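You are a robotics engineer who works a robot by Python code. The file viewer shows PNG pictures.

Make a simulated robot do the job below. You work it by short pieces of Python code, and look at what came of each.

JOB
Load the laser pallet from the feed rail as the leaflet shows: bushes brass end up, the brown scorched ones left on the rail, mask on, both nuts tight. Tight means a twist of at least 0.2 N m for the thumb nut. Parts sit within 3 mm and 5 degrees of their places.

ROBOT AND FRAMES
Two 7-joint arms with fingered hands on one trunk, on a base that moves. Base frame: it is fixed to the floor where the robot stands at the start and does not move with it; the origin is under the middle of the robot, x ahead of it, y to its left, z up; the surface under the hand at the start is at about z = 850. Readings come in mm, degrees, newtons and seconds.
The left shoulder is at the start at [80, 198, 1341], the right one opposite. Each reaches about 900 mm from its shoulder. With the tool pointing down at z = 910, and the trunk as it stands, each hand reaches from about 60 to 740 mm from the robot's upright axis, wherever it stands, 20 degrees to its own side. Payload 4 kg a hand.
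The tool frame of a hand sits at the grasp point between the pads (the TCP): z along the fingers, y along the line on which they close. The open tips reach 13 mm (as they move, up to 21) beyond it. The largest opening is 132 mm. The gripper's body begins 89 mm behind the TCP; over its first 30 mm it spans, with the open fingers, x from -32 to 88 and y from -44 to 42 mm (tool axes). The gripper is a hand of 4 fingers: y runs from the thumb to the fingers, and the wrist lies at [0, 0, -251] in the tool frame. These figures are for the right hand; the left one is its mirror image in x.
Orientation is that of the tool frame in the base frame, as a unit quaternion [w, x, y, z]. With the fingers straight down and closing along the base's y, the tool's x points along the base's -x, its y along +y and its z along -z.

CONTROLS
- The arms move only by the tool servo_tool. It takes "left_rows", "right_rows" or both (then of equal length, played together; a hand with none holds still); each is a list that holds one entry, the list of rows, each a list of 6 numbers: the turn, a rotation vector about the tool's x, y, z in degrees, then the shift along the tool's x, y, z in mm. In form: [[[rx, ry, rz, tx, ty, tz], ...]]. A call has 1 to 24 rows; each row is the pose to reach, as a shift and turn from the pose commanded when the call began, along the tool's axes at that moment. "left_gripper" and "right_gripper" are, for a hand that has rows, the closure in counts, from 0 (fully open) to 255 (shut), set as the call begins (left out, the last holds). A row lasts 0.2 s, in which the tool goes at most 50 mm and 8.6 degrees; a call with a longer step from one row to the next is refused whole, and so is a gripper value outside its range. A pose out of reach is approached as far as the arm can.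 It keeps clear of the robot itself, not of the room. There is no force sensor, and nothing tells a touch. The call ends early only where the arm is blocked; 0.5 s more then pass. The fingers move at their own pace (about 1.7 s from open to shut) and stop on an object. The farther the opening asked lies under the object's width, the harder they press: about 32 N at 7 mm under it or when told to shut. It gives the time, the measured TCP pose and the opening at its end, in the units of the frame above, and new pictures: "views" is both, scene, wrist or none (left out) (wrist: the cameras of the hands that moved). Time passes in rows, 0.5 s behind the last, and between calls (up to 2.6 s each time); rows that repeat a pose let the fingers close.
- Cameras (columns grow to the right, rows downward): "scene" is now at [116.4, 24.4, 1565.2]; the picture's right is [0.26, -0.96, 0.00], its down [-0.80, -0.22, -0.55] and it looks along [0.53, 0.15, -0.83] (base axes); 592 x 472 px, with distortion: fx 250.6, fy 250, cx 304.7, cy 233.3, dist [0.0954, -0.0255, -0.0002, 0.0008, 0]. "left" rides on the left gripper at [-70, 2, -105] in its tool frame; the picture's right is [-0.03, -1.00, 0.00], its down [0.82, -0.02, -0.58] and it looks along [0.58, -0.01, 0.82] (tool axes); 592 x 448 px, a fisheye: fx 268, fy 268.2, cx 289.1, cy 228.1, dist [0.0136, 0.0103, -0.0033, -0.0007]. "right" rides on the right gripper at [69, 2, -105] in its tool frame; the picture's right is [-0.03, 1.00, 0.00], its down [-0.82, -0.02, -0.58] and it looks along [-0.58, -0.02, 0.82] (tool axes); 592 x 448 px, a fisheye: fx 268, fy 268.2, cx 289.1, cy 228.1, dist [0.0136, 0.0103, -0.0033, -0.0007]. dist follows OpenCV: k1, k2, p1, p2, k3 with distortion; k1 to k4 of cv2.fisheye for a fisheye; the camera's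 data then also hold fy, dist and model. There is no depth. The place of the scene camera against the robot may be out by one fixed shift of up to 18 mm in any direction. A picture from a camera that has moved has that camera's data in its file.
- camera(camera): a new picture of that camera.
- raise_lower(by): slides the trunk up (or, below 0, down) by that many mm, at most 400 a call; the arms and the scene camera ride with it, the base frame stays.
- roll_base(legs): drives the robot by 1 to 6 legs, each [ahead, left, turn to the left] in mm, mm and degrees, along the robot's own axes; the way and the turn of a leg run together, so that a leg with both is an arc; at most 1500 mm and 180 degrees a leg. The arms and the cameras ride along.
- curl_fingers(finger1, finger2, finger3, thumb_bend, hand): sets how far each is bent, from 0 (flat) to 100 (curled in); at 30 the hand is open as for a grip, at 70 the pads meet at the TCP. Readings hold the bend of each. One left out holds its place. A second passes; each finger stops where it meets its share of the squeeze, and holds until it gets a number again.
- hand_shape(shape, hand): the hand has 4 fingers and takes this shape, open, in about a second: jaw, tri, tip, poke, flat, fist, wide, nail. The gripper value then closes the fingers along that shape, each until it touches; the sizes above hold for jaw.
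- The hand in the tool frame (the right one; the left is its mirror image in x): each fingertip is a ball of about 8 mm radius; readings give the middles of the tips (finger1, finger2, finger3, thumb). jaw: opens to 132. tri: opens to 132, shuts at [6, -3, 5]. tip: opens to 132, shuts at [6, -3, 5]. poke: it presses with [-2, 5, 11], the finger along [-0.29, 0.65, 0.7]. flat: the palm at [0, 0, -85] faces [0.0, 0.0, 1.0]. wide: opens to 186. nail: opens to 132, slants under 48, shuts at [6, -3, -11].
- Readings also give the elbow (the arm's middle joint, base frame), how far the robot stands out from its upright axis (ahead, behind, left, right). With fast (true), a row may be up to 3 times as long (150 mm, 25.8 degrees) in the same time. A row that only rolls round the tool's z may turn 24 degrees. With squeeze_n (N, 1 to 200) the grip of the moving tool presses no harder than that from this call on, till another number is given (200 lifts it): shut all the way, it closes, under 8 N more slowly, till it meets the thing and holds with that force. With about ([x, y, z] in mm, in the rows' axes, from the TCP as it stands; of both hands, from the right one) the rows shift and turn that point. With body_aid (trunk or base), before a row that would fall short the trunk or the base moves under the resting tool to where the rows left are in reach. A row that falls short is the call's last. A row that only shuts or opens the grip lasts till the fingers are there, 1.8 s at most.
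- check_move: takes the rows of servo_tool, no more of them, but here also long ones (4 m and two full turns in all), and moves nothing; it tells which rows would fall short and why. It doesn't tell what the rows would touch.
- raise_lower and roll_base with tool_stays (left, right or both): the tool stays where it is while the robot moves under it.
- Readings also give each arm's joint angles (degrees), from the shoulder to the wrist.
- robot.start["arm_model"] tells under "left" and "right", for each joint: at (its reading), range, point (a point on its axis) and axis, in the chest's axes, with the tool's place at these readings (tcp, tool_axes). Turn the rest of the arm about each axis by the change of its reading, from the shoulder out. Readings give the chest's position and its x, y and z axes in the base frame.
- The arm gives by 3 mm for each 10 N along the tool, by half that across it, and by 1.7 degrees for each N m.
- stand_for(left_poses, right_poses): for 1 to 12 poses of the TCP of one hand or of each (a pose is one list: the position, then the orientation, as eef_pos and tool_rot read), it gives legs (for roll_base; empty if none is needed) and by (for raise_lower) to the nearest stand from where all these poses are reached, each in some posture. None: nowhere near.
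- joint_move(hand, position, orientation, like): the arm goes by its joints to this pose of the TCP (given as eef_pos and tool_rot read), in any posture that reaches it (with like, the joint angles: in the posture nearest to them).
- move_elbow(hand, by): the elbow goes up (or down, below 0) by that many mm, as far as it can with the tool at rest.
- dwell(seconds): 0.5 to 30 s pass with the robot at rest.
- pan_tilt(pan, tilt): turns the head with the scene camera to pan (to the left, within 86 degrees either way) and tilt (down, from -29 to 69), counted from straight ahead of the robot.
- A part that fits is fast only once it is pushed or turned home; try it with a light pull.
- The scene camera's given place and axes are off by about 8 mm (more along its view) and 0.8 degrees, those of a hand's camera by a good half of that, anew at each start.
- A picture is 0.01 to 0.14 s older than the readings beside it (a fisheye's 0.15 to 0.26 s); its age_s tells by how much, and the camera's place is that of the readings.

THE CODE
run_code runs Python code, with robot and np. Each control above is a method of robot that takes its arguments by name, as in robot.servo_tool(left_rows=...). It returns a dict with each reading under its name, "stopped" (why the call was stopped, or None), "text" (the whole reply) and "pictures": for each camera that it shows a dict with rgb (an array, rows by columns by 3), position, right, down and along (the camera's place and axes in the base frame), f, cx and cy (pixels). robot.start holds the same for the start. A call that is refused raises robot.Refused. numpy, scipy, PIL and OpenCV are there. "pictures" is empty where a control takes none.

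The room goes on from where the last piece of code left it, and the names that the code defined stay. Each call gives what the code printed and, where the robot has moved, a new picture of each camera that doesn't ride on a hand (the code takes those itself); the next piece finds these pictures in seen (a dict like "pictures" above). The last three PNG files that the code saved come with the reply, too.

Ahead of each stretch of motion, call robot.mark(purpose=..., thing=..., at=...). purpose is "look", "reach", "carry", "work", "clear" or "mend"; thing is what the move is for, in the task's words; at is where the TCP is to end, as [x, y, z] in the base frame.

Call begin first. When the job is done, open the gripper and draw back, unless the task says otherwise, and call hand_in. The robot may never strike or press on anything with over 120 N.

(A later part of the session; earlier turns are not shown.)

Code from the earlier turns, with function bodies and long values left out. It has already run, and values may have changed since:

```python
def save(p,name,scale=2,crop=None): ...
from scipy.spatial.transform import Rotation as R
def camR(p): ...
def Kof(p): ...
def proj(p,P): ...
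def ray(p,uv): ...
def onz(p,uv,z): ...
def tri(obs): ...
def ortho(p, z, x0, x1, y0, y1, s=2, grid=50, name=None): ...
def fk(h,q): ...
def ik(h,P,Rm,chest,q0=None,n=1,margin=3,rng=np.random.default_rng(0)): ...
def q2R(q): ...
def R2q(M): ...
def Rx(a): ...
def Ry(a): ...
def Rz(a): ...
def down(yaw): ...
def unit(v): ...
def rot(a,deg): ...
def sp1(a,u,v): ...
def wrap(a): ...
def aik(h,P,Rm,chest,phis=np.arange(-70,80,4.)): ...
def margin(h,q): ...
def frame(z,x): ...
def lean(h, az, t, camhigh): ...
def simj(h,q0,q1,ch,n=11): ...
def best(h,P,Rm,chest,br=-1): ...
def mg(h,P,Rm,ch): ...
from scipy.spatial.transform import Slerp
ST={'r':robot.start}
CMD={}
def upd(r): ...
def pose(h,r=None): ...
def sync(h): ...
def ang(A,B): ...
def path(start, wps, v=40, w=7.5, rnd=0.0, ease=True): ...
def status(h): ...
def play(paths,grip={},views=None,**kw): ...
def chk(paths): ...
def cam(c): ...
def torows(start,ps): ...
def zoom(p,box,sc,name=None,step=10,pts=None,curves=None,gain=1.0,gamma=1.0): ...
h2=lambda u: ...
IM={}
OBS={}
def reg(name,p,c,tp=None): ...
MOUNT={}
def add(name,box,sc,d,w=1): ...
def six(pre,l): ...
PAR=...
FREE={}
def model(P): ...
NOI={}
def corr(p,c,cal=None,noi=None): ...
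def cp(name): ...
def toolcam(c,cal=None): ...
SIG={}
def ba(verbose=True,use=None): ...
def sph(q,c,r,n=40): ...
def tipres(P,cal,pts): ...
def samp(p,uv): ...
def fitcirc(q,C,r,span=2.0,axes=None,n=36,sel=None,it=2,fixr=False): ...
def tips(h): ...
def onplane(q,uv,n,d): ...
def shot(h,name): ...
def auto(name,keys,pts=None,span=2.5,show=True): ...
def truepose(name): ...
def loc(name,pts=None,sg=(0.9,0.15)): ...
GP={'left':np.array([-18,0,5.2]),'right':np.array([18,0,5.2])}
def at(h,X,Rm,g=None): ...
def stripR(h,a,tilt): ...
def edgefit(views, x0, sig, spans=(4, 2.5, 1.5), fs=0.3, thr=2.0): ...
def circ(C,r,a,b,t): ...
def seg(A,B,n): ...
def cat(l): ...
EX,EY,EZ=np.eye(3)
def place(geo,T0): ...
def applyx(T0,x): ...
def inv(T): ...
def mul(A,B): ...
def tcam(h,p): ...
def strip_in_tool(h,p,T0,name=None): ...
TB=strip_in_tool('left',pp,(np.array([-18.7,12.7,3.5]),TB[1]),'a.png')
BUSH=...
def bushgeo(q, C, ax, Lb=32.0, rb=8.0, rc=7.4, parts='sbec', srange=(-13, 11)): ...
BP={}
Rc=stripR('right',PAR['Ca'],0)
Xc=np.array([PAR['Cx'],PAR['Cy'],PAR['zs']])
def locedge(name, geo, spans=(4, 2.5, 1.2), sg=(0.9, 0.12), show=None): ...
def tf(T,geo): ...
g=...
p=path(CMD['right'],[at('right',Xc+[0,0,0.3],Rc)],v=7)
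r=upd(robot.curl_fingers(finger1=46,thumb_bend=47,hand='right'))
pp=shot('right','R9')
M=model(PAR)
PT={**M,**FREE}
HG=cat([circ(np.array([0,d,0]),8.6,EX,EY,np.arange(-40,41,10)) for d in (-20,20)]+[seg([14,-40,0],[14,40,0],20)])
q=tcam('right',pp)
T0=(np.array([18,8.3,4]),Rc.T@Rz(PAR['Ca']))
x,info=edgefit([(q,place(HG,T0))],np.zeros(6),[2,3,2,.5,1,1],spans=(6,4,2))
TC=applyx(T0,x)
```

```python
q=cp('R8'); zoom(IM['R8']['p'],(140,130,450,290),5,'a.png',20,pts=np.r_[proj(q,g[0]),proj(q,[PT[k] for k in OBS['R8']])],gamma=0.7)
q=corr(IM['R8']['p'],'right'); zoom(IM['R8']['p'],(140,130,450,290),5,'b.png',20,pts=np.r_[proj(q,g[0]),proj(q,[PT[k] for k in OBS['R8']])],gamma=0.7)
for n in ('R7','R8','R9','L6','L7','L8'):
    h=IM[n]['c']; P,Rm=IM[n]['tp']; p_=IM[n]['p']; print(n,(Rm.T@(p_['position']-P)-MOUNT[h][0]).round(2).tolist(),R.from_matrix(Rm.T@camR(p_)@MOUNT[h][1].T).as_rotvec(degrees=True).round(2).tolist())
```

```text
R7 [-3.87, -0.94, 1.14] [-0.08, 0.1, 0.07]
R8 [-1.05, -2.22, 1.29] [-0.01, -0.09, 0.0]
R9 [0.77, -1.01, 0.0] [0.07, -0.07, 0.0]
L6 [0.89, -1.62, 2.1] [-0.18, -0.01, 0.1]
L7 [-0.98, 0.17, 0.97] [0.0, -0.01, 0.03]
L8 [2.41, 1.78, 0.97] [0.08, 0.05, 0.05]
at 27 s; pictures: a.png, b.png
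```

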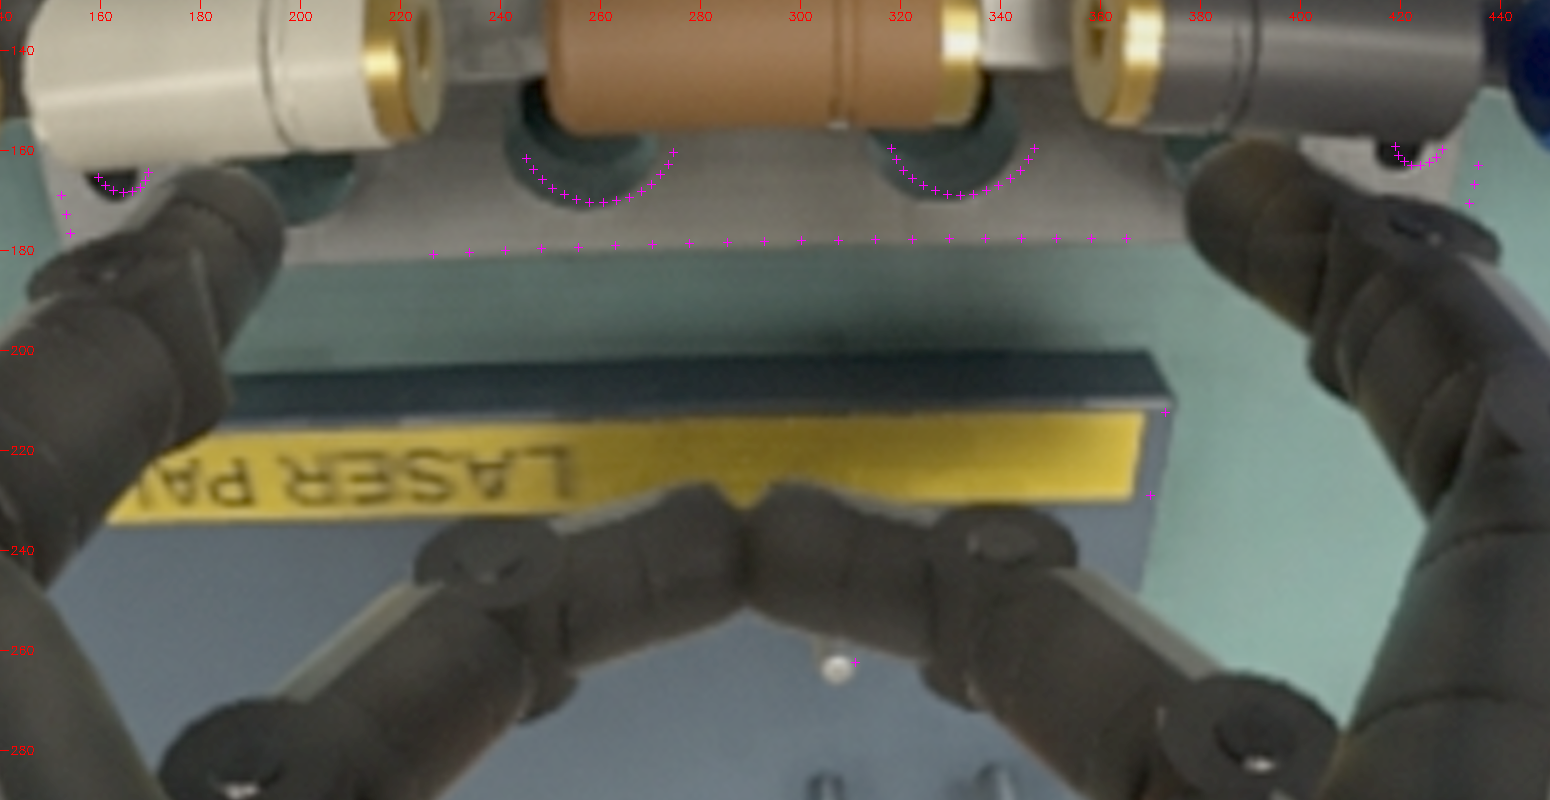

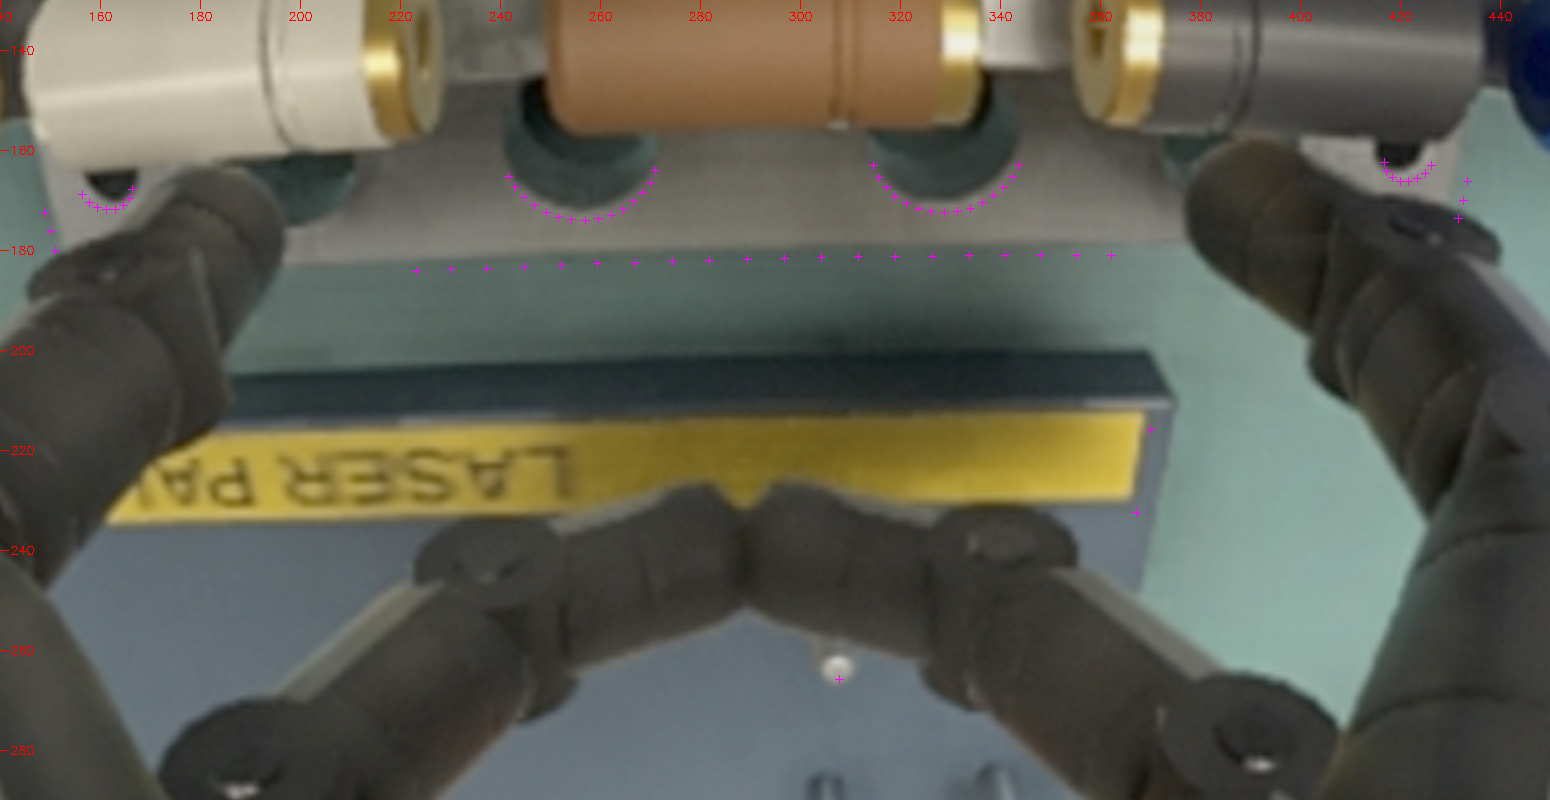

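```python
IM['R0']['tp']=pose('right',robot.start); IM['R1']['tp']=(np.array([636.9,7.6,1147.4]),q2R([-0.001,0,1,-0.001]))
IM['R3']['tp']=(np.array([567.0,298.0,1007.4]),q2R([0.001,-0.705,0.709,-0.002])); IM['L3']['tp']=(np.array([568.1,686.4,1005.5]),q2R([0.001,-0.706,0.708,0.0]))
IM.pop('R2',None);OBS.pop('R2',None)
for h in ('left','right'):
    ns=[n for n in IM if IM[n]['c']==h]
    t=np.array([IM[n]['tp'][1].T@(IM[n]['p']['position']-IM[n]['tp'][0]) for n in ns]); Rm=R.from_matrix([IM[n]['tp'][1].T@camR(IM[n]['p']) for n in ns]).mean().as_matrix()
    print(h,t.mean(0),t.std(0)); MOUNT[h]=(np.array([69.4 if h=='right' else -69.6,2,-104.9]),Rm)
def fuse(n):
    d=IM[n]; h=d['c']; p=d['p']; P,Rm=d['tp']; Rp=camR(p)@MOUNT[h][1].T; Pp=p['position']-Rp@MOUNT[h][0]
    Rf=R.from_matrix([Rm,Rp]).mean().as_matrix(); Pf=(P+Pp)/2; Rc_=Rf@MOUNT[h][1]
    p=dict(p); p.update(position=Pf+Rf@MOUNT[h][0],right=Rc_[:,0],down=Rc_[:,1],along=Rc_[:,2]); d['p']=p; d['tp']=(Pf,Rf)
for n in IM: fuse(n)
def shot(h,name):
    p=cam(h); OBS.pop(name,None); NOI.pop(name,None); reg(name,p,h,pose(h)); fuse(name); return IM[name]['p']
SIG['R8']=(2,0.15)
for n in ('R0','R1','R3','L3','L6','R7','R9'): SIG[n]=(0.75,0.08)
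ba()
for h in ('left','right'): print(h,toolcam(h)['position'])
TB=strip_in_tool('left',cam('left'),TB)
```

```text
left [ -69.9    2.6 -104.3] [1.2 1.2 0.7]
right [  69.     1.1 -104.7] [1.4 0.7 0.5]
{'Ax': (638.46, 0.42), 'Ay': (526.31, 0.41), 'Aa': (-0.44, 0.1), 'Bx': (602.14, 0.5), 'By': (714.69, 0.52), 'Ba': (-10.83, 0.11), 'Cx': (536.87, 0.38), 'Cy': (329.04, 0.35), 'Ca': (-0.35, 0.09), 'zs': (862.34, 0.61), 'd1': (20.0, 0.07), 'd2': (54.02, 0.1), 'd3': (75.99, 0.11), 'Px': (639.18, 0.42), 'Py': (261.02, 0.35), 'Pa': (-0.44, 0.09), 'zp': (852.0, 200.0), 'zpin': (873.75, 0.62), 'row': (34.93, 0.11), 'ds': (102.85, 0.22), 'zt': (911.86, 0.63), 'rt': (8.07, 0.21)}
left [-0.01, -0.74, 4.51, -0.33, -0.01, -0.01] [0.37, 0.41, 0.37, 0.11, 0.1, 0.08]
right [-2.12, 4.95, -10.83, 0.0, 0.94, 0.3] [0.29, 0.39, 0.41, 0.08, 0.07, 0.07]
R0 rms 0.17 [0.25, 0.1, 0.06, -0.05, -0.06, 0.01] []
R1 rms 0.23 [-1.27, 0.21, 1.02, 0.06, 0.03, -0.01] [('tL', [1.3, 0.6])]
R3 rms 0.14 [0.51, -0.3, -0.76, -0.02, 0.03, 0.06] []
L3 rms 0.11 [0.1, -0.52, 0.23, -0.03, -0.01, 0.03] []
L6 rms 0.06 [-0.02, 0.28, 0.35, -0.01, 0.01, -0.03] []
R7 rms 0.22 [0.12, 0.09, -0.43, -0.03, 0.02, 0.0] []
R8 rms 0.21 [0.94, -0.71, 1.71, -0.02, -0.07, 0.03] []
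R9 rms 0.21 [-0.08, 0.21, -0.65, 0.01, 0.01, -0.02] []
{'sFR': [600.5, 153.4, 863.4], 'sBR': [682.7, 152.6, 863.5], 'sFL': [602.2, 370.1, 862.6], 'sBL': [683.9, 368.7, 863.3], 'br0': [581.5, 466.5, 858.4], 'yL0': [573.9, 376.7, 863.6], 'yL1': [587.5, 376.7, 863.2], 'br1': [566.6, 545.1, 858.5], 'sp1': [559.2, 600.3, 880.5]}
left [ -67.6    2.  -100.8]
right [  71.7   -0.1 -116.6]
strip in tool [-18.39, 12.45, 2.84] d [0.1, -0.05, -0.0, -0.08, 0.24, 0.05] {'n': 205, 'N': 210, 'med': 0.21, 'inl': 0.89, 'sd': [0.04, 0.03, 0.08, 0.08, 0.17, 0.04]}
at 27 s; pictures: none, as the robot has not moved
```

```python
def path(start,wps,v=40,w=7.5,rnd=0.0,ei=1.0,eo=1.0):
    Ps=[np.array(start[0],float)];Rs=[start[1]];T=[0.]
    for wp in wps:
        P=np.array(wp[0],float);Rm=wp[1] if wp[1] is not None else Rs[-1]; vv=wp[2] if len(wp)>2 else v
        T.append(T[-1]+max(np.linalg.norm(P-Ps[-1])/vv,ang(Rs[-1],Rm)/w,1e-3)); Ps.append(P);Rs.append(Rm)
    T=np.array(T);Ps=np.array(Ps); sl=Slerp(T,R.from_matrix(np.array(Rs))); L=T[-1]
    n=max(1,int(np.ceil(L+ei/2+eo*2/3))); t=np.linspace(0,n,n*50+1)
    sp=np.minimum(np.clip(t/max(ei,1e-6),0,1),np.clip((n-t)/max(eo,1e-6),0,1)**2); u=np.cumsum(sp); u=(u/u[-1]*L)[50::50]
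    out=[]
    for x in np.clip(u,0,L):
        k=min(rnd,x,L-x); xs=np.clip(x+np.linspace(-k,k,7),0,L)
        out.append((np.array([np.interp(xs,T,Ps[:,i]).mean() for i in range(3)]),sl(xs).mean().as_matrix()))
    return out
def hold(Tobj,Tin): return mul(Tobj,inv(Tin))
ZP=862.5
def rowT(rg,z):
    a=PAR['Pa']; return (np.array([PAR['Px'],PAR['Py'],z])+Rz(a)@[rg*35.0,0,0],Rz(a))
robot.mark(purpose='carry',thing='nest strip',at=[692,253,878])
CMD['right']=truepose('R9'); P0,R0_=CMD['right']
TC=(np.array([18.3,8.3,3.2]),Rc.T@Rz(PAR['Ca']))
Rn=stripR('right',PAR['Pa'],0)
goal=hold(rowT(1,893),TC)
p=path(CMD['right'],[(P0+[9,0,4],R0_,7),(P0+[16,-12,38],R0_,18),(np.array([600,goal[0][1],912]),goal[1],30),(goal[0]+[0,0,8],goal[1],30),goal+(10,)],rnd=0.7,eo=2.5)
chk({'right':p})
r=play({'right':p}); print(tips('right'))
pp=shot('right','R10'); TC=strip_in_tool('right',pp,TC,'a.png')
M=model(PAR); q=cp('R10'); zoom(pp,(60,0,530,300),3.5,'b.png',20,pts=proj(q,[M[k] for k in M if k[0] in 'pt']),gamma=0.8)
```

```text
right 12 every row is in reach
right fingertips at the last pose, as now bent (base frame): [[673.0, 313.0, 893.0], [708.0, 258.0, 904.0], [708.0, 247.0, 903.0], [672.0, 211.0, 892.0]]
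right t 29.9 P [689.1 251.7 897.3] err [-3.3 -0.6  1.1] rot err [0.  0.1 0.2] gap 86.8 q [ -8.8   3.8  42.2  51.4 138.9 120.3  58. ] stopped None
[[ 18.2  60.9   3.9]
 [-18.2   5.   -5.4]
 [-17.9  -5.9  -6.1]
 [ 18.4 -41.8   5.5]]
strip in tool [19.02, 10.31, 2.82] d [0.72, 2.01, -0.38, -0.16, 1.5, -0.05] {'n': 210, 'N': 210, 'med': 0.19, 'inl': 0.98, 'sd': [0.03, 0.03, 0.07, 0.07, 0.17, 0.04]}
at 30 s; pictures: scene, a.png, b.png
```

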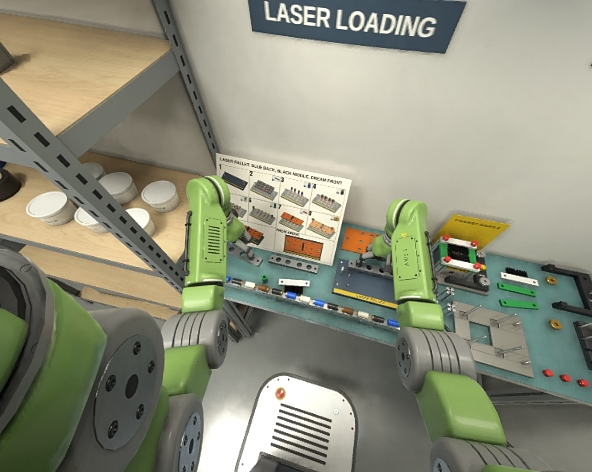

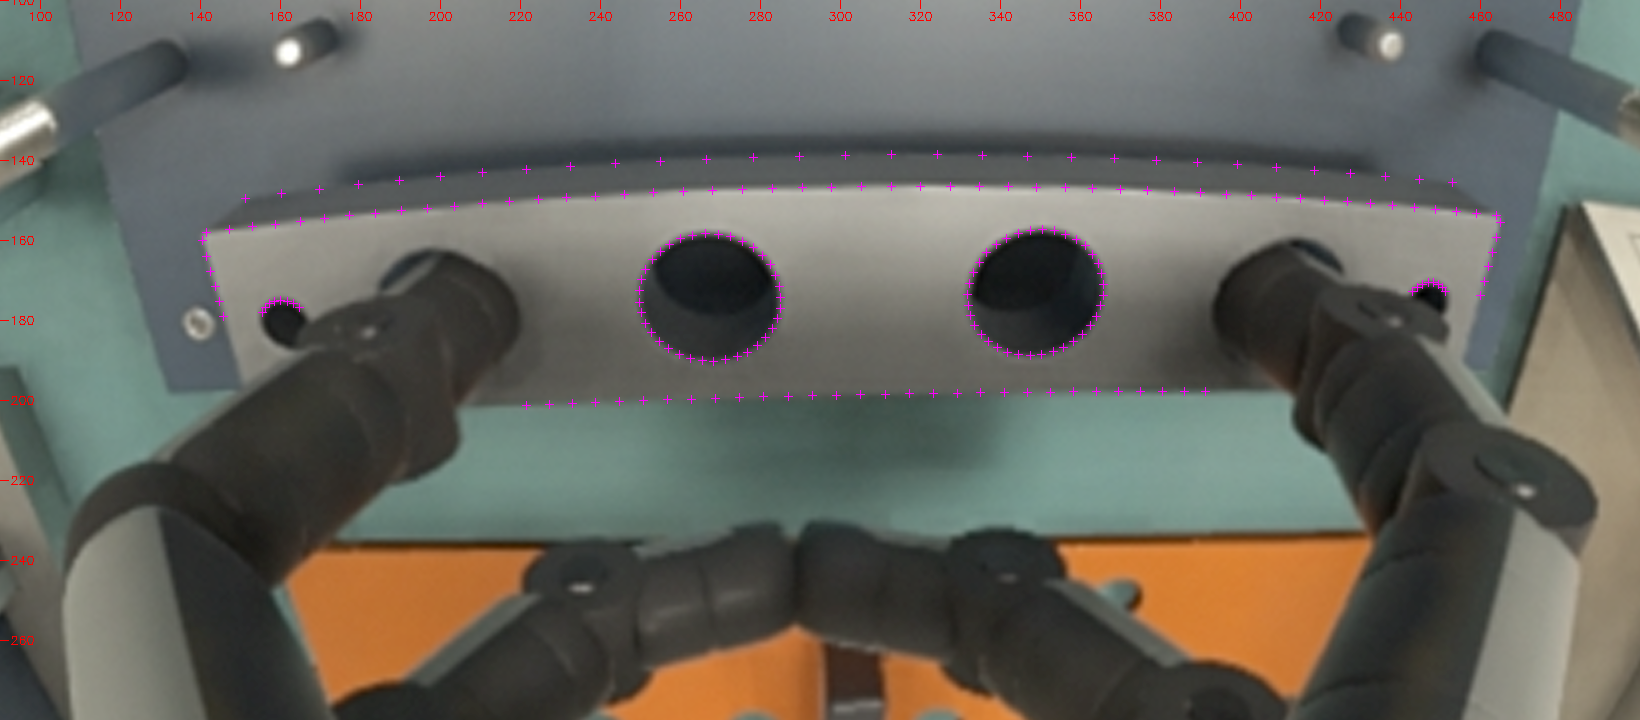

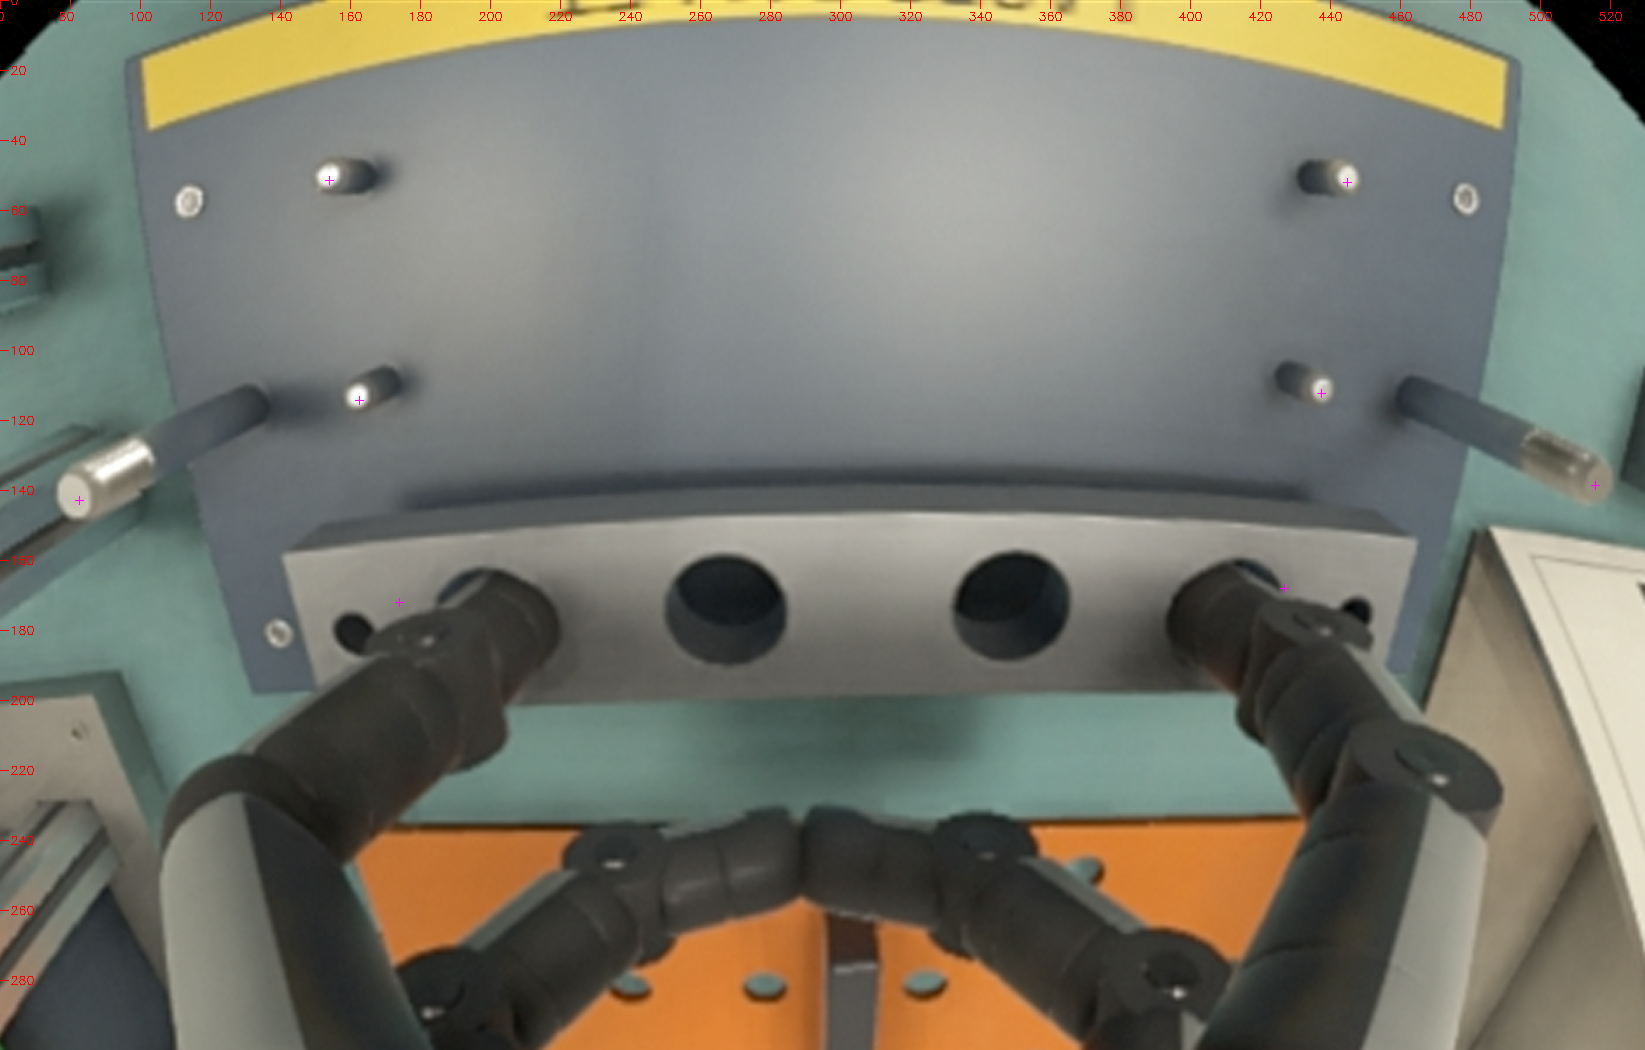

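```python
add('R10',(60,0),3.5,{'pRF':(328,175),'pRM':(357,395),'pLF':(1347,177),'pLM':(1322,389),'tR':(73,497),'tL':(1597,484),'sFR':(189,201),'sFL':(1466,199),'sBR':(279,633),'yL0':(1507,62),'yL1':(1502,129),'yR0':(142,59),'yR1':(149,131)})
add('R7',(70,130),5,{'yR0':(88,329),'yR1':(110,395)})
SIG['R10']=(1.0,0.08)
ba()
TC=strip_in_tool('right',IM['R10']['p'],TC)
def rep(h,name,Tin,Tgoal):
    Tn=mul(truepose(name),Tin); print('part now',Tn[0],'off',(Tn[0]-Tgoal[0]).round(2).tolist(),'rot',R.from_matrix(Tn[1]@Tgoal[1].T).as_rotvec(degrees=True).round(2).tolist(),'true-cmd',(truepose(name)[0]-CMD[h][0]).round(2).tolist())
rep('right','R10',TC,rowT(1,874.5))
q=cp('R10'); M=model(PAR)
for k in ('pRF','pRM','pLF','pLM','tR'): print(k,fitcirc(q,M[k],2.2 if k[0]=='p' else 3,1.2))
zoom(IM['R10']['p'],(60,30,200,160),9,'a.png',10)
```

```text
{'Ax': (638.41, 0.41), 'Ay': (526.32, 0.4), 'Aa': (-0.45, 0.1), 'Bx': (602.11, 0.5), 'By': (714.69, 0.52), 'Ba': (-10.84, 0.11), 'Cx': (536.83, 0.37), 'Cy': (329.04, 0.34), 'Ca': (-0.35, 0.09), 'zs': (862.42, 0.6), 'd1': (19.99, 0.07), 'd2': (54.01, 0.1), 'd3': (75.98, 0.1), 'Px': (639.06, 0.39), 'Py': (260.97, 0.34), 'Pa': (-0.45, 0.08), 'zp': (852.0, 200.0), 'zpin': (873.88, 0.6), 'row': (34.95, 0.09), 'ds': (103.02, 0.2), 'zt': (912.35, 0.59), 'rt': (8.07, 0.21)}
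left [-0.03, -0.77, 4.49, -0.34, -0.01, -0.01] [0.37, 0.41, 0.37, 0.11, 0.1, 0.08]
right [-2.17, 4.93, -10.81, -0.0, 0.96, 0.31] [0.29, 0.37, 0.41, 0.07, 0.07, 0.06]
R0 rms 0.20 [0.15, 0.13, -0.02, -0.05, -0.05, -0.01] [('tL', [1.0, 0.1])]
R1 rms 0.26 [-1.39, 0.2, 0.94, 0.06, 0.03, -0.03] [('tL', [1.5, 0.7])]
R3 rms 0.18 [0.44, -0.34, -0.71, -0.01, 0.02, 0.04] []
L3 rms 0.12 [0.05, -0.5, 0.24, -0.03, -0.02, 0.03] []
L6 rms 0.06 [-0.04, 0.28, 0.38, -0.02, 0.01, -0.03] []
R7 rms 0.19 [0.09, 0.06, -0.43, -0.02, 0.02, 0.01] []
R8 rms 0.25 [0.95, -0.79, 1.62, -0.04, -0.09, 0.05] []
R9 rms 0.16 [-0.09, 0.15, -0.7, 0.01, 0.01, -0.01] []
R10 rms 0.21 [0.57, 0.17, 0.17, 0.01, -0.0, 0.03] []
{'sFR': [600.4, 153.5, 863.3], 'sBR': [682.4, 152.7, 863.3], 'sFL': [602.1, 370.0, 862.7], 'sBL': [683.9, 368.7, 863.4], 'br0': [581.4, 466.5, 858.4], 'yL0': [574.1, 376.8, 863.2], 'yL1': [587.3, 376.6, 863.3], 'br1': [566.6, 545.2, 858.6], 'sp1': [559.2, 600.4, 880.5], 'yR0': [572.3, 146.3, 861.6], 'yR1': [585.8, 146.7, 862.6]}
strip in tool [19.01, 10.29, 2.83] d [-0.01, -0.01, 0.02, -0.06, -0.01, -0.03] {'n': 210, 'N': 210, 'med': 0.19, 'inl': 0.99, 'sd': [0.03, 0.03, 0.07, 0.08, 0.17, 0.04]}
part now [670.9 261.9 894.1] off [-3.2, 1.24, 19.6] rot [0.29, 1.62, 0.28] true-cmd [-2.59, -0.74, 0.68]
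pRF (array([603.5, 185.4, 873.9]), 1.64268656256708, 0.08474206426575545)
pRM (array([638.5, 184.9, 873.9]), 1.6326198069360358, 0.06122409017842072)
pLF (array([604.6, 337.4, 873.9]), 1.7245226121839796, 0.04308122333264983)
pLM (array([639.7, 337.3, 873.9]), 1.810920196404396, 0.03484449301944953)
tR (array([638.2, 157.9, 912.3]), 3.010511474678222, 0.051399758013750234)
at 30 s; pictures: a.png
```

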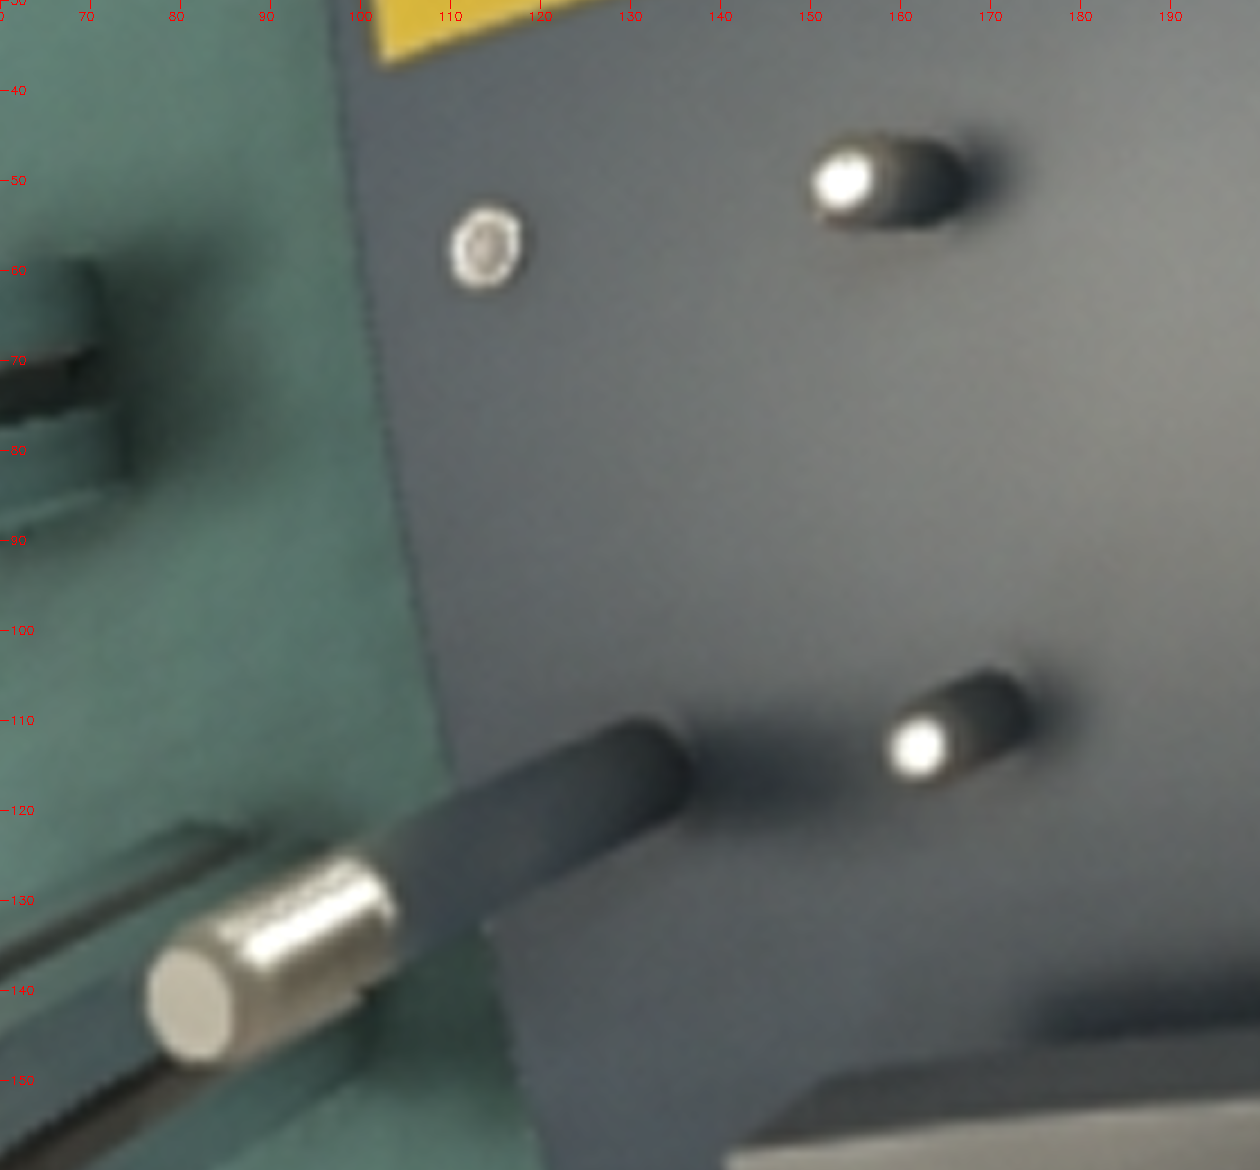

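```python
def unroll(h,T,bias=1.6):
    return (T[0],T[1]@Ry(-bias))
TCu=unroll('right',TC); CMD['right']=truepose('R10')
p=path(CMD['right'],[hold(rowT(1,889.5),TCu)+(4,),hold(rowT(1,874.2),TCu)+(5,)],rnd=0.3,eo=1.5)
r=play({'right':p}); print(tips('right'))
pp=shot('right','R11'); TC2=strip_in_tool('right',pp,TC,'a.png')
def pins(name,keys):
    q=cp(name); M=model(PAR)
    for k in keys:
        C,r_,e=fitcirc(q,M[k],1.7,2.0,it=1,fixr=True); C,r_,e=fitcirc(q,C,1.7,0.9)
        ok=e<0.15 and abs(r_-1.7)<0.35
        print(k,(C-M[k])[:2].round(1).tolist(),round(r_,2),round(e,2),'' if ok else 'BAD',end='; ')
        if ok: OBS[name][k]=(proj(q,C)[0],1)
    print()
pins('R11',['pRF','pRM','pLF','pLM']); loc('R11'); rep('right','R11',TC2,rowT(1,874.5))
```

```text
right t 31.1 P [693.3 251.8 879.6] err [0.3 1.6 2.6] rot err [0.2 0.  0.3] gap 86.8 q [ -8.7   5.9  38.6  50.1 141.2 116.1  60.1] stopped None
[[ 18.2  60.9   3.9]
 [-18.2   5.   -5.4]
 [-17.9  -5.9  -6.1]
 [ 18.4 -41.8   5.5]]
strip in tool [19.0, 10.18, 2.91] d [-0.01, -0.12, 0.08, -0.05, -0.14, -0.0] {'n': 208, 'N': 210, 'med': 0.2, 'inl': 0.97, 'sd': [0.03, 0.03, 0.08, 0.08, 0.19, 0.04]}
pRF [1.0, -1.3] 1.88 0.21 BAD; pRM [-0.3, 2.0] 1.62 0.09 ; pLF [0.4, -1.3] 1.68 0.05 ; pLM [-0.4, -1.3] 1.78 0.04 ; 
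loc R11 [-0.03, -0.56, 2.6, -0.0, 0.05, -0.02] rms 0.04
part now [674.2 260.9 878.5] off [0.18, 0.25, 4.0] rot [0.32, 1.55, 0.3] true-cmd [0.23, 0.45, 4.31]
at 31 s; pictures: scene, a.png
```

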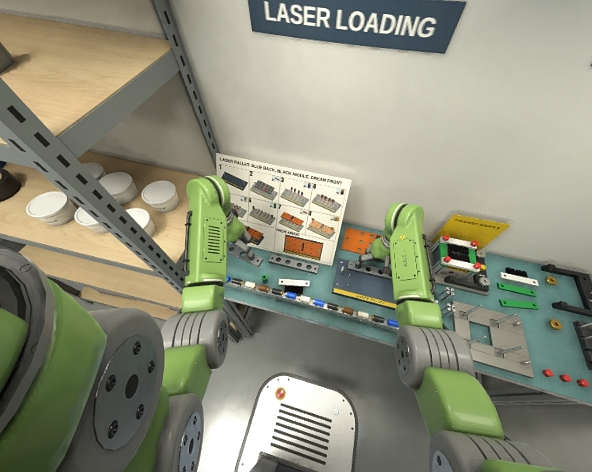

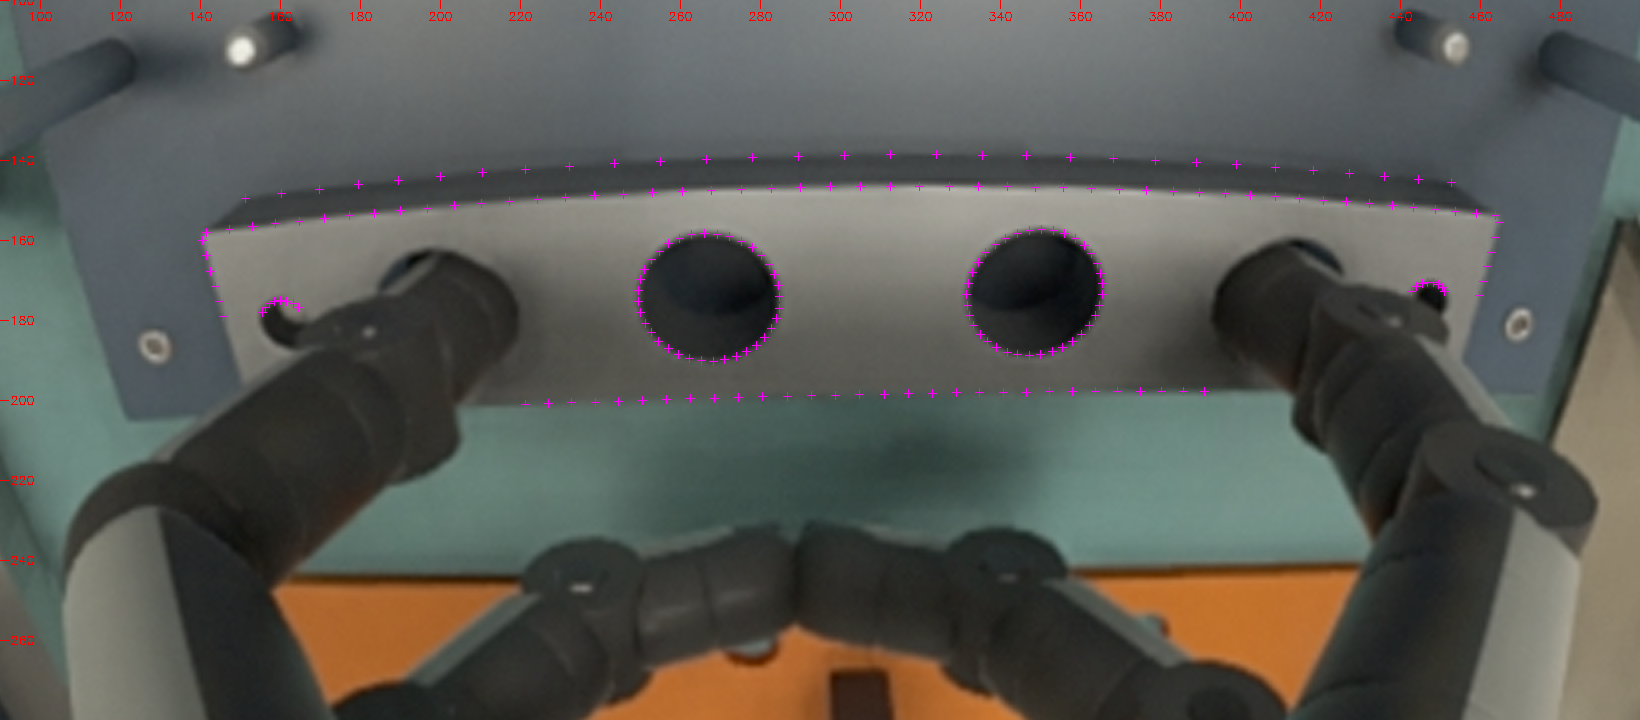

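```python
robot.mark(purpose='work',thing='nest strip',at=[693,251,876])
P0,R0_=CMD['right']
r=play({'right':[(P0+[0,0,-1],R0_),(P0+[0,0,-2],R0_),(P0+[0,0,-2.1],R0_)]}); print(tips('right'))
pp=shot('right','R12'); TC2=strip_in_tool('right',pp,TC,'a.png')
pins('R12',['pRF','pRM','pLF','pLM']); loc('R12'); rep('right','R12',TC2,rowT(1,874.5))
```

```text
right t 31.9 P [693.3 251.  878.8] err [0.3 0.8 3.9] rot err [0.3 0.  0.3] gap 86.8 q [ -8.6   6.3  38.1  49.9 141.6 115.7  60.2] stopped None
[[ 18.2  60.9   3.9]
 [-18.2   5.   -5.4]
 [-17.9  -5.9  -6.1]
 [ 18.4 -41.8   5.5]]
strip in tool [19.03, 10.14, 1.79] d [0.03, -0.15, -1.04, 0.29, 0.16, 0.08] {'n': 197, 'N': 210, 'med': 0.19, 'inl': 0.97, 'sd': [0.03, 0.03, 0.08, 0.08, 0.19, 0.04]}
pRF [0.0, -0.9] 1.61 0.09 ; pRM [0.2, -1.1] 1.68 0.08 ; pLF [-0.0, -0.1] 1.69 0.05 ; pLM [0.3, -0.1] 1.85 0.05 ; 
loc R12 [-0.13, 0.63, -0.69, -0.02, 0.03, 0.02] rms 0.11
part now [674.2 261.  875.9] off [0.18, 0.27, 1.39] rot [-0.01, 1.82, 0.24] true-cmd [0.26, 0.52, 2.69]
at 32 s; pictures: scene, a.png
```

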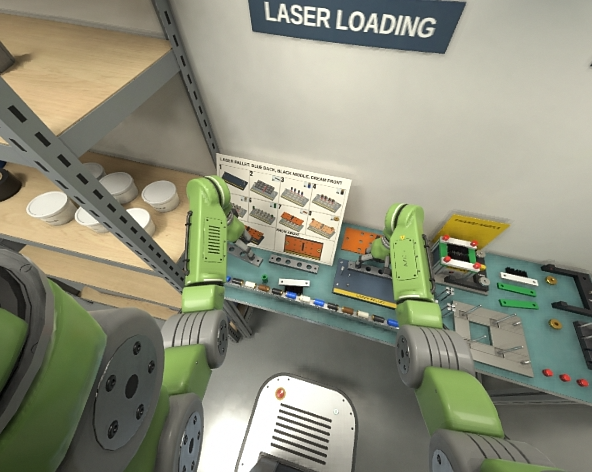

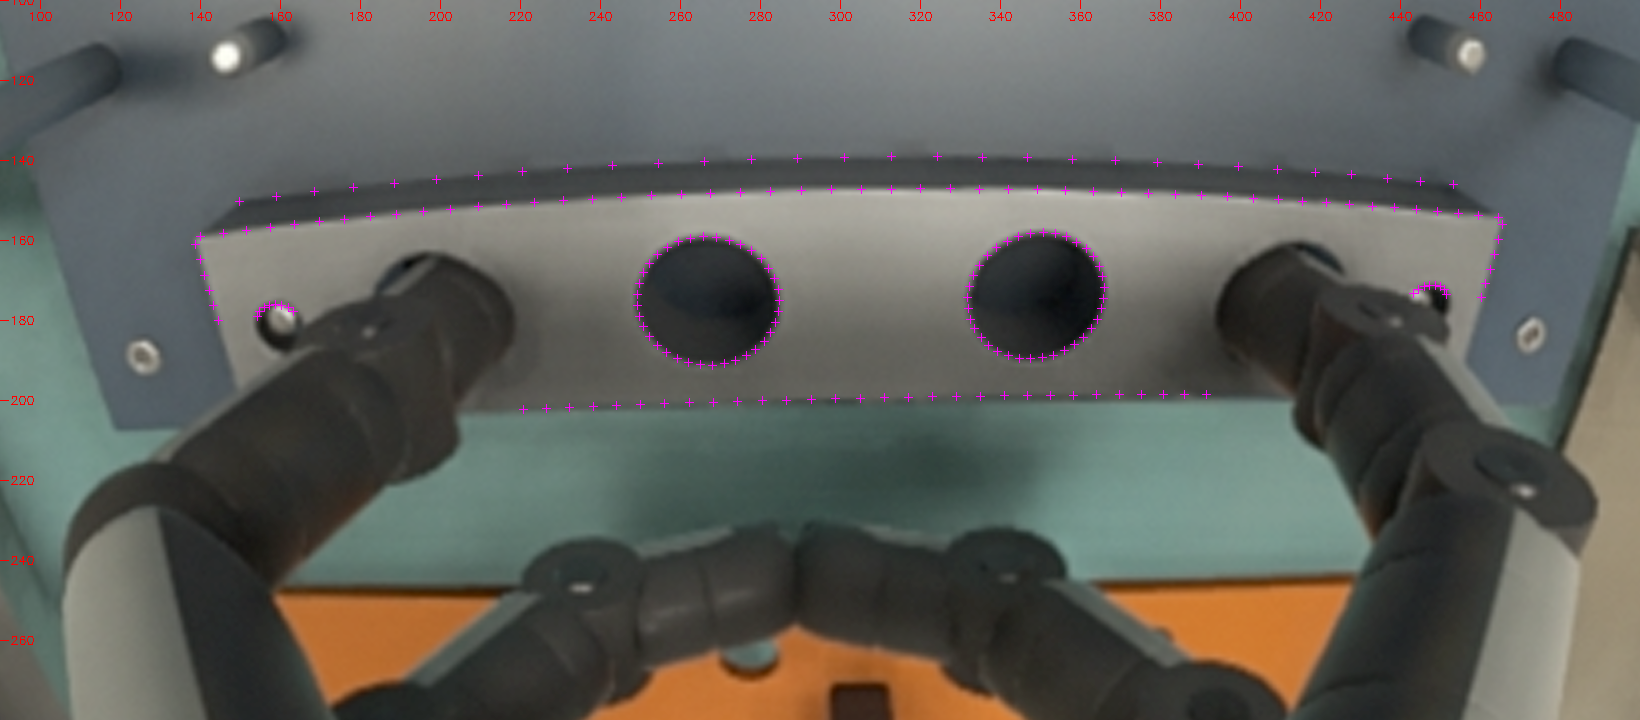

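```python
robot.mark(purpose='clear',thing='nest strip',at=[600,60,1010])
r=upd(robot.curl_fingers(finger1=36.5,thumb_bend=47,hand='right')); print(tips('right'),r['right_bend'],r['right_finger_gap'])
pp=cam('right'); TC3=strip_in_tool('right',pp,TC2,'a.png')
```

```text
[[ 18.2  60.9   3.9]
 [-18.2   5.   -5.4]
 [-17.8  -5.7  -6.7]
 [ 17.8 -45.9   5.1]] [38.0, 74.0, 74.0, 47.0] 91.8
strip in tool [18.96, 7.12, 0.14] d [-0.07, -3.03, -1.66, -0.09, -0.32, -0.03] {'n': 198, 'N': 210, 'med': 0.18, 'inl': 0.92, 'sd': [0.03, 0.03, 0.07, 0.07, 0.19, 0.03]}
at 33 s; pictures: scene, a.png
```

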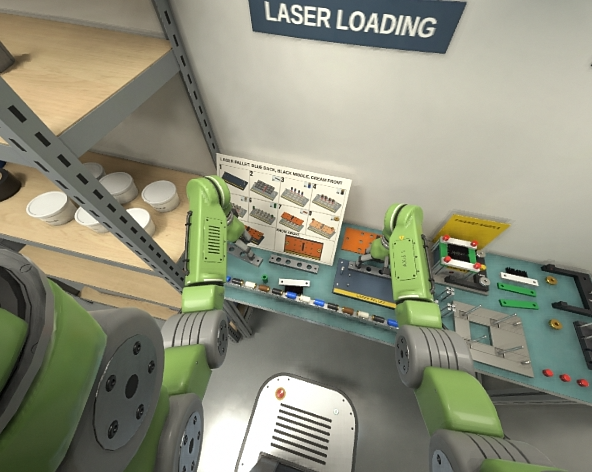

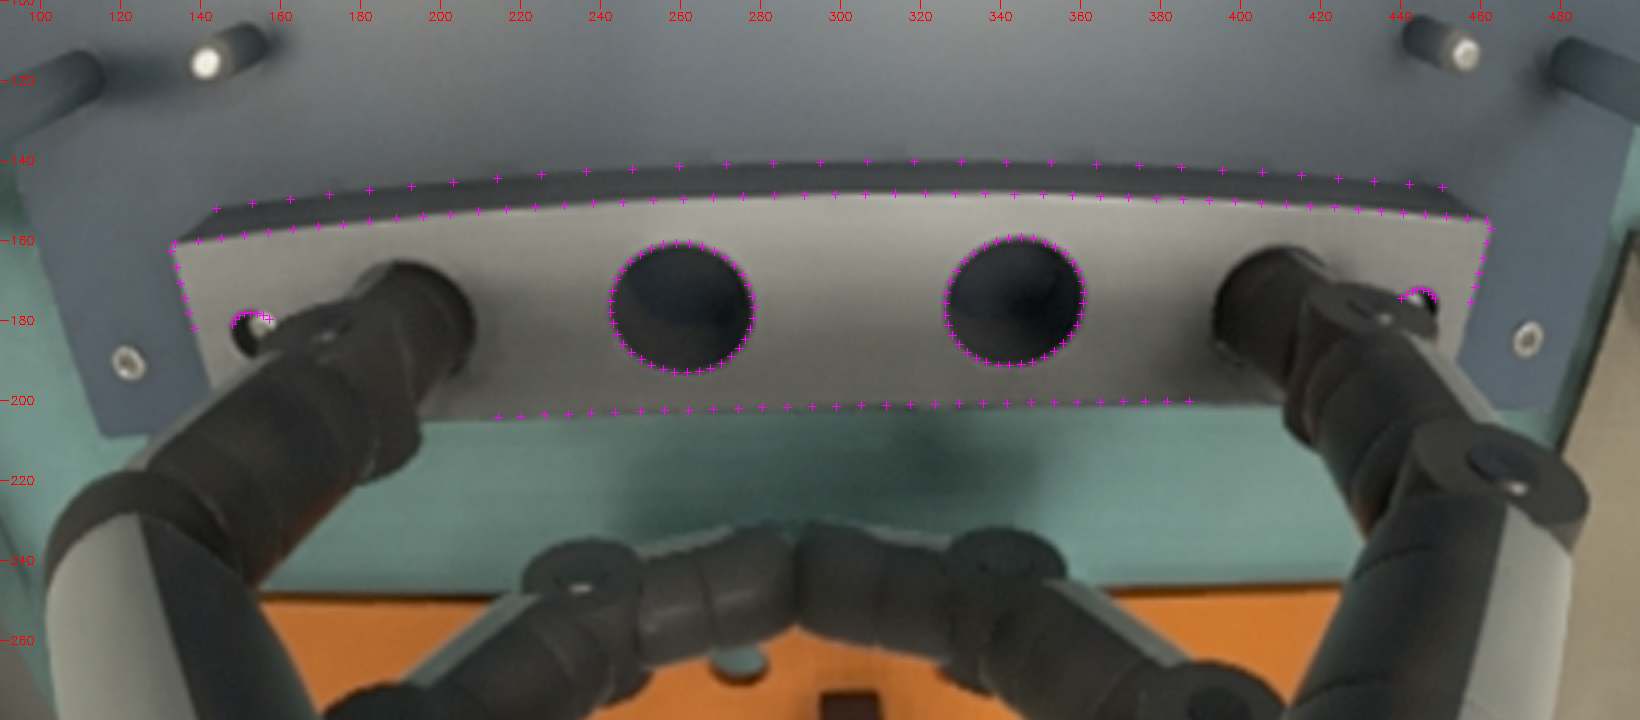

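```python
pp=shot('right','R13'); pins('R13',['pRF','pRM','pLF','pLM']); loc('R13',sg=(2,.15)); rep('right','R13',TC3,rowT(1,874.5)); status('right')
```

```text
pRF [0.0, -1.5] 1.58 0.07 ; pRM [0.3, -1.6] 1.66 0.08 ; pLF [-0.3, -0.3] 1.68 0.08 ; pLM [-0.1, -0.2] 1.84 0.04 ; 
loc R13 [0.01, 0.81, -1.03, -0.01, 0.04, -0.12] rms 0.08
part now [674.3 260.2 875.9] off [0.24, -0.49, 1.42] rot [-0.26, 1.51, 0.22] true-cmd [0.25, 2.76, 1.1]
right t 33.2 P [693.6 253.  877.3] err [0.6 2.8 2.4] rot err [-0.   0.   0.4] gap 91.8 q [ -8.8   6.3  38.   49.9 141.4 115.5  60.6] stopped None
at 33 s; pictures: none, as the robot has not moved
```

```python
for i in BP:
    y=200.4+(14-i)*42.55; BP[i]=np.array([514.0+(y-200)*0.0078,y,900.0])
chest=np.array([151,380.5,1406.])
def bq(h,P,Rm,ch=None):
    o=aik(h,P,Rm,chest if ch is None else ch,np.arange(-50,60,3.))
    if len(o): o=o[o[:,5]>0]
    return None if not len(o) else o[np.argmax(margin(h,o))]
def fmt(h,q): return '      --       ' if q is None else 'm%2d %4d %3d %4d'%(margin(h,q),q[4],q[5],q[6])
for i,(col,sg) in BUSH.items():
    if col=='brown': continue
    print(i,col,sg,BP[i][1])
    for h in ('left','right'):
        row=[]
        for hi,t,g in ((True,50,1),(False,30,-1),(False,40,1)):
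            for rho in (0,20):
                Rm=Ry(-rho)@lean(h,90*sg,t,hi); P,_=at(h,BP[i]+[0,9*sg,0],Rm,GP[h]*[g,1,1]); row.append(fmt(h,bq(h,P,Rm)))
        print('   ',h[0],' | '.join(row))
print('place')
for h in ('left','right'):
    for hi,t,g in ((False,40,1),(True,60,-1)):
        for X in ([674,315,892],[604,207,892]):
            print(h[0],hi,X,' | '.join(fmt(h,bq(h,at(h,X,lean(h,az,t,hi),GP[h]*[g,1,1])[0],lean(h,az,t,hi))) for az in (90,135,180,225,270)))
```

```text
1 cream -1 753.55
    l m44   89 119  -36 | m37   96 100   -8 | m41  107 122  126 | m20  123  93  151 | m40  100 117  131 | m14  113  92  157
    r m 9 -153  55 -162 | m 6 -157  32 -162 |       --        | m 5  158  68   38 | m 0 -163  53   24 |       --       
2 blue 1 711.0
    l m11  152 147   71 | m 6  157 153   56 | m18  144 145  -98 | m 6  157 144 -105 | m15  148 148 -101 | m 6  157 151 -113
    r       --        |       --        |       --        |       --        |       --        |       --       
3 black -1 668.4499999999999
    l m34   88 128  -24 | m39   86 121   -7 | m31  101 132  136 | m 8  110 109  163 | m33   92 130  137 | m11   97 115  160
    r m 4 -158  69 -167 | m 2 -159  46 -169 |       --        | m 3  160  76   29 | m 2 -161  57   16 |       --       
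4 cream -1 625.9
    l m29   88 132  -20 | m36   84 127   -4 | m28  100 134  143 | m 5  105 117  166 | m28   90 135  143 | m10   91 125  161
    r m 1 -138  54  170 | m 6 -134  34  165 |       --        | m 1  162  76   25 | m 3 -160  60   11 |       --       
6 black -1 540.8
    l m22   87 141  -15 | m28   86 131    7 | m19   98 141  152 | m 6  110 108 -165 | m18   90 141  153 | m12   78 144  159
    r m 8 -143  67  161 | m14 -140  49  157 |       --        |       --        | m 2 -161  70    1 | m 0 -163  44    6
7 blue 1 498.25
    l       --        | m 1 -162 105   94 | m 6  157 139  -59 |       --        |       --        |       --       
    r       --        |       --        | m 5  119 127 -166 | m18  107 124 -152 | m 2  111 132 -168 | m12   97 136 -159
8 cream 1 455.7
    l       --        | m 6 -157  99  104 | m 1  162 131  -47 |       --        |       --        | m 1 -162  90  -53
    r       --        |       --        | m 6   95 155  165 | m14  105 126 -157 | m 4   91 154  167 | m 8   97 134 -159
9 blue 1 413.15
    l m 1 -161  99  125 | m11 -152  92  115 |       --        |       --        |       --        | m 2 -159  80  -41
    r m15   93 148   -3 | m17   84 146   10 | m 7   96 152  164 | m14  108 120 -154 | m 4   92 151  167 | m 7   97 131 -160
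10 black -1 370.6
    l m14   93 146   -3 | m19   85 144   11 | m 7   97 151  164 | m16  108 119 -154 | m 7   86 156  159 | m 8   98 130 -160
    r m 4 -159  97  131 | m12 -151  88  122 |       --        |       --        |       --        | m 3 -160  78  -32
12 cream 1 285.5
    l m13 -149  80  152 | m18 -145  66  148 |       --        |       --        | m 1 -162  77   -9 | m 4 -159  54   -7
    r m15   89 144  -10 | m23   83 140    6 | m14   94 149  154 | m 9  107 116 -162 | m12   91 145  159 | m10   73 153  161
13 black 1 242.95
    l m11 -147  73  160 | m16 -142  56  155 |       --        |       --        | m 2 -161  72   -2 | m 0 -163  49    3
    r m18   86 145  -16 | m28   85 135    7 | m18   97 144  153 | m 7  109 112 -164 | m18   88 145  153 | m13   73 150  157
14 blue -1 200.4
    l       --        |       --        |       --        |       --        |       --        |       --       
    r m 5  155 158   87 |       --        | m13  147 150  -77 |       --        | m 8  155 152  -78 |       --       
place
l False [674, 315, 892] m 1 -162  83  -22 |       --        | m34  129  79  112 | m24  103 112  144 |       --       
l False [604, 207, 892] m 4 -159  70   -4 | m 2  161  70   69 | m44  119  87  126 | m12  103 114  159 |       --       
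l True [674, 315, 892] m19 -144  91  141 | m18 -142  34 -153 | m51  108  60  -35 | m31   86 108  -15 |       --       
l True [604, 207, 892] m16 -135  73  155 | m 0 -144   1 -126 | m40   97  77  -26 |       --        |       --       
r False [674, 315, 892] m13   95 134  158 | m38  105 108  133 | m22  141  75   95 | m 1 -161  57   17 |       --       
r False [604, 207, 892] m23   91 135  148 | m45  109 103  126 | m 8  155  71   77 | m 2 -161  75   -6 |       --       
r True [674, 315, 892]       --        | m48   87 102  -25 | m38  125  46  -51 | m 7 -123  50  164 | m 8 -155 107  123
r True [604, 207, 892] m23   74 140  -24 | m45   89  99  -32 | m12  151  24  -70 | m19 -140  82  151 |       --
at 33 s; pictures: none, as the robot has not moved
```

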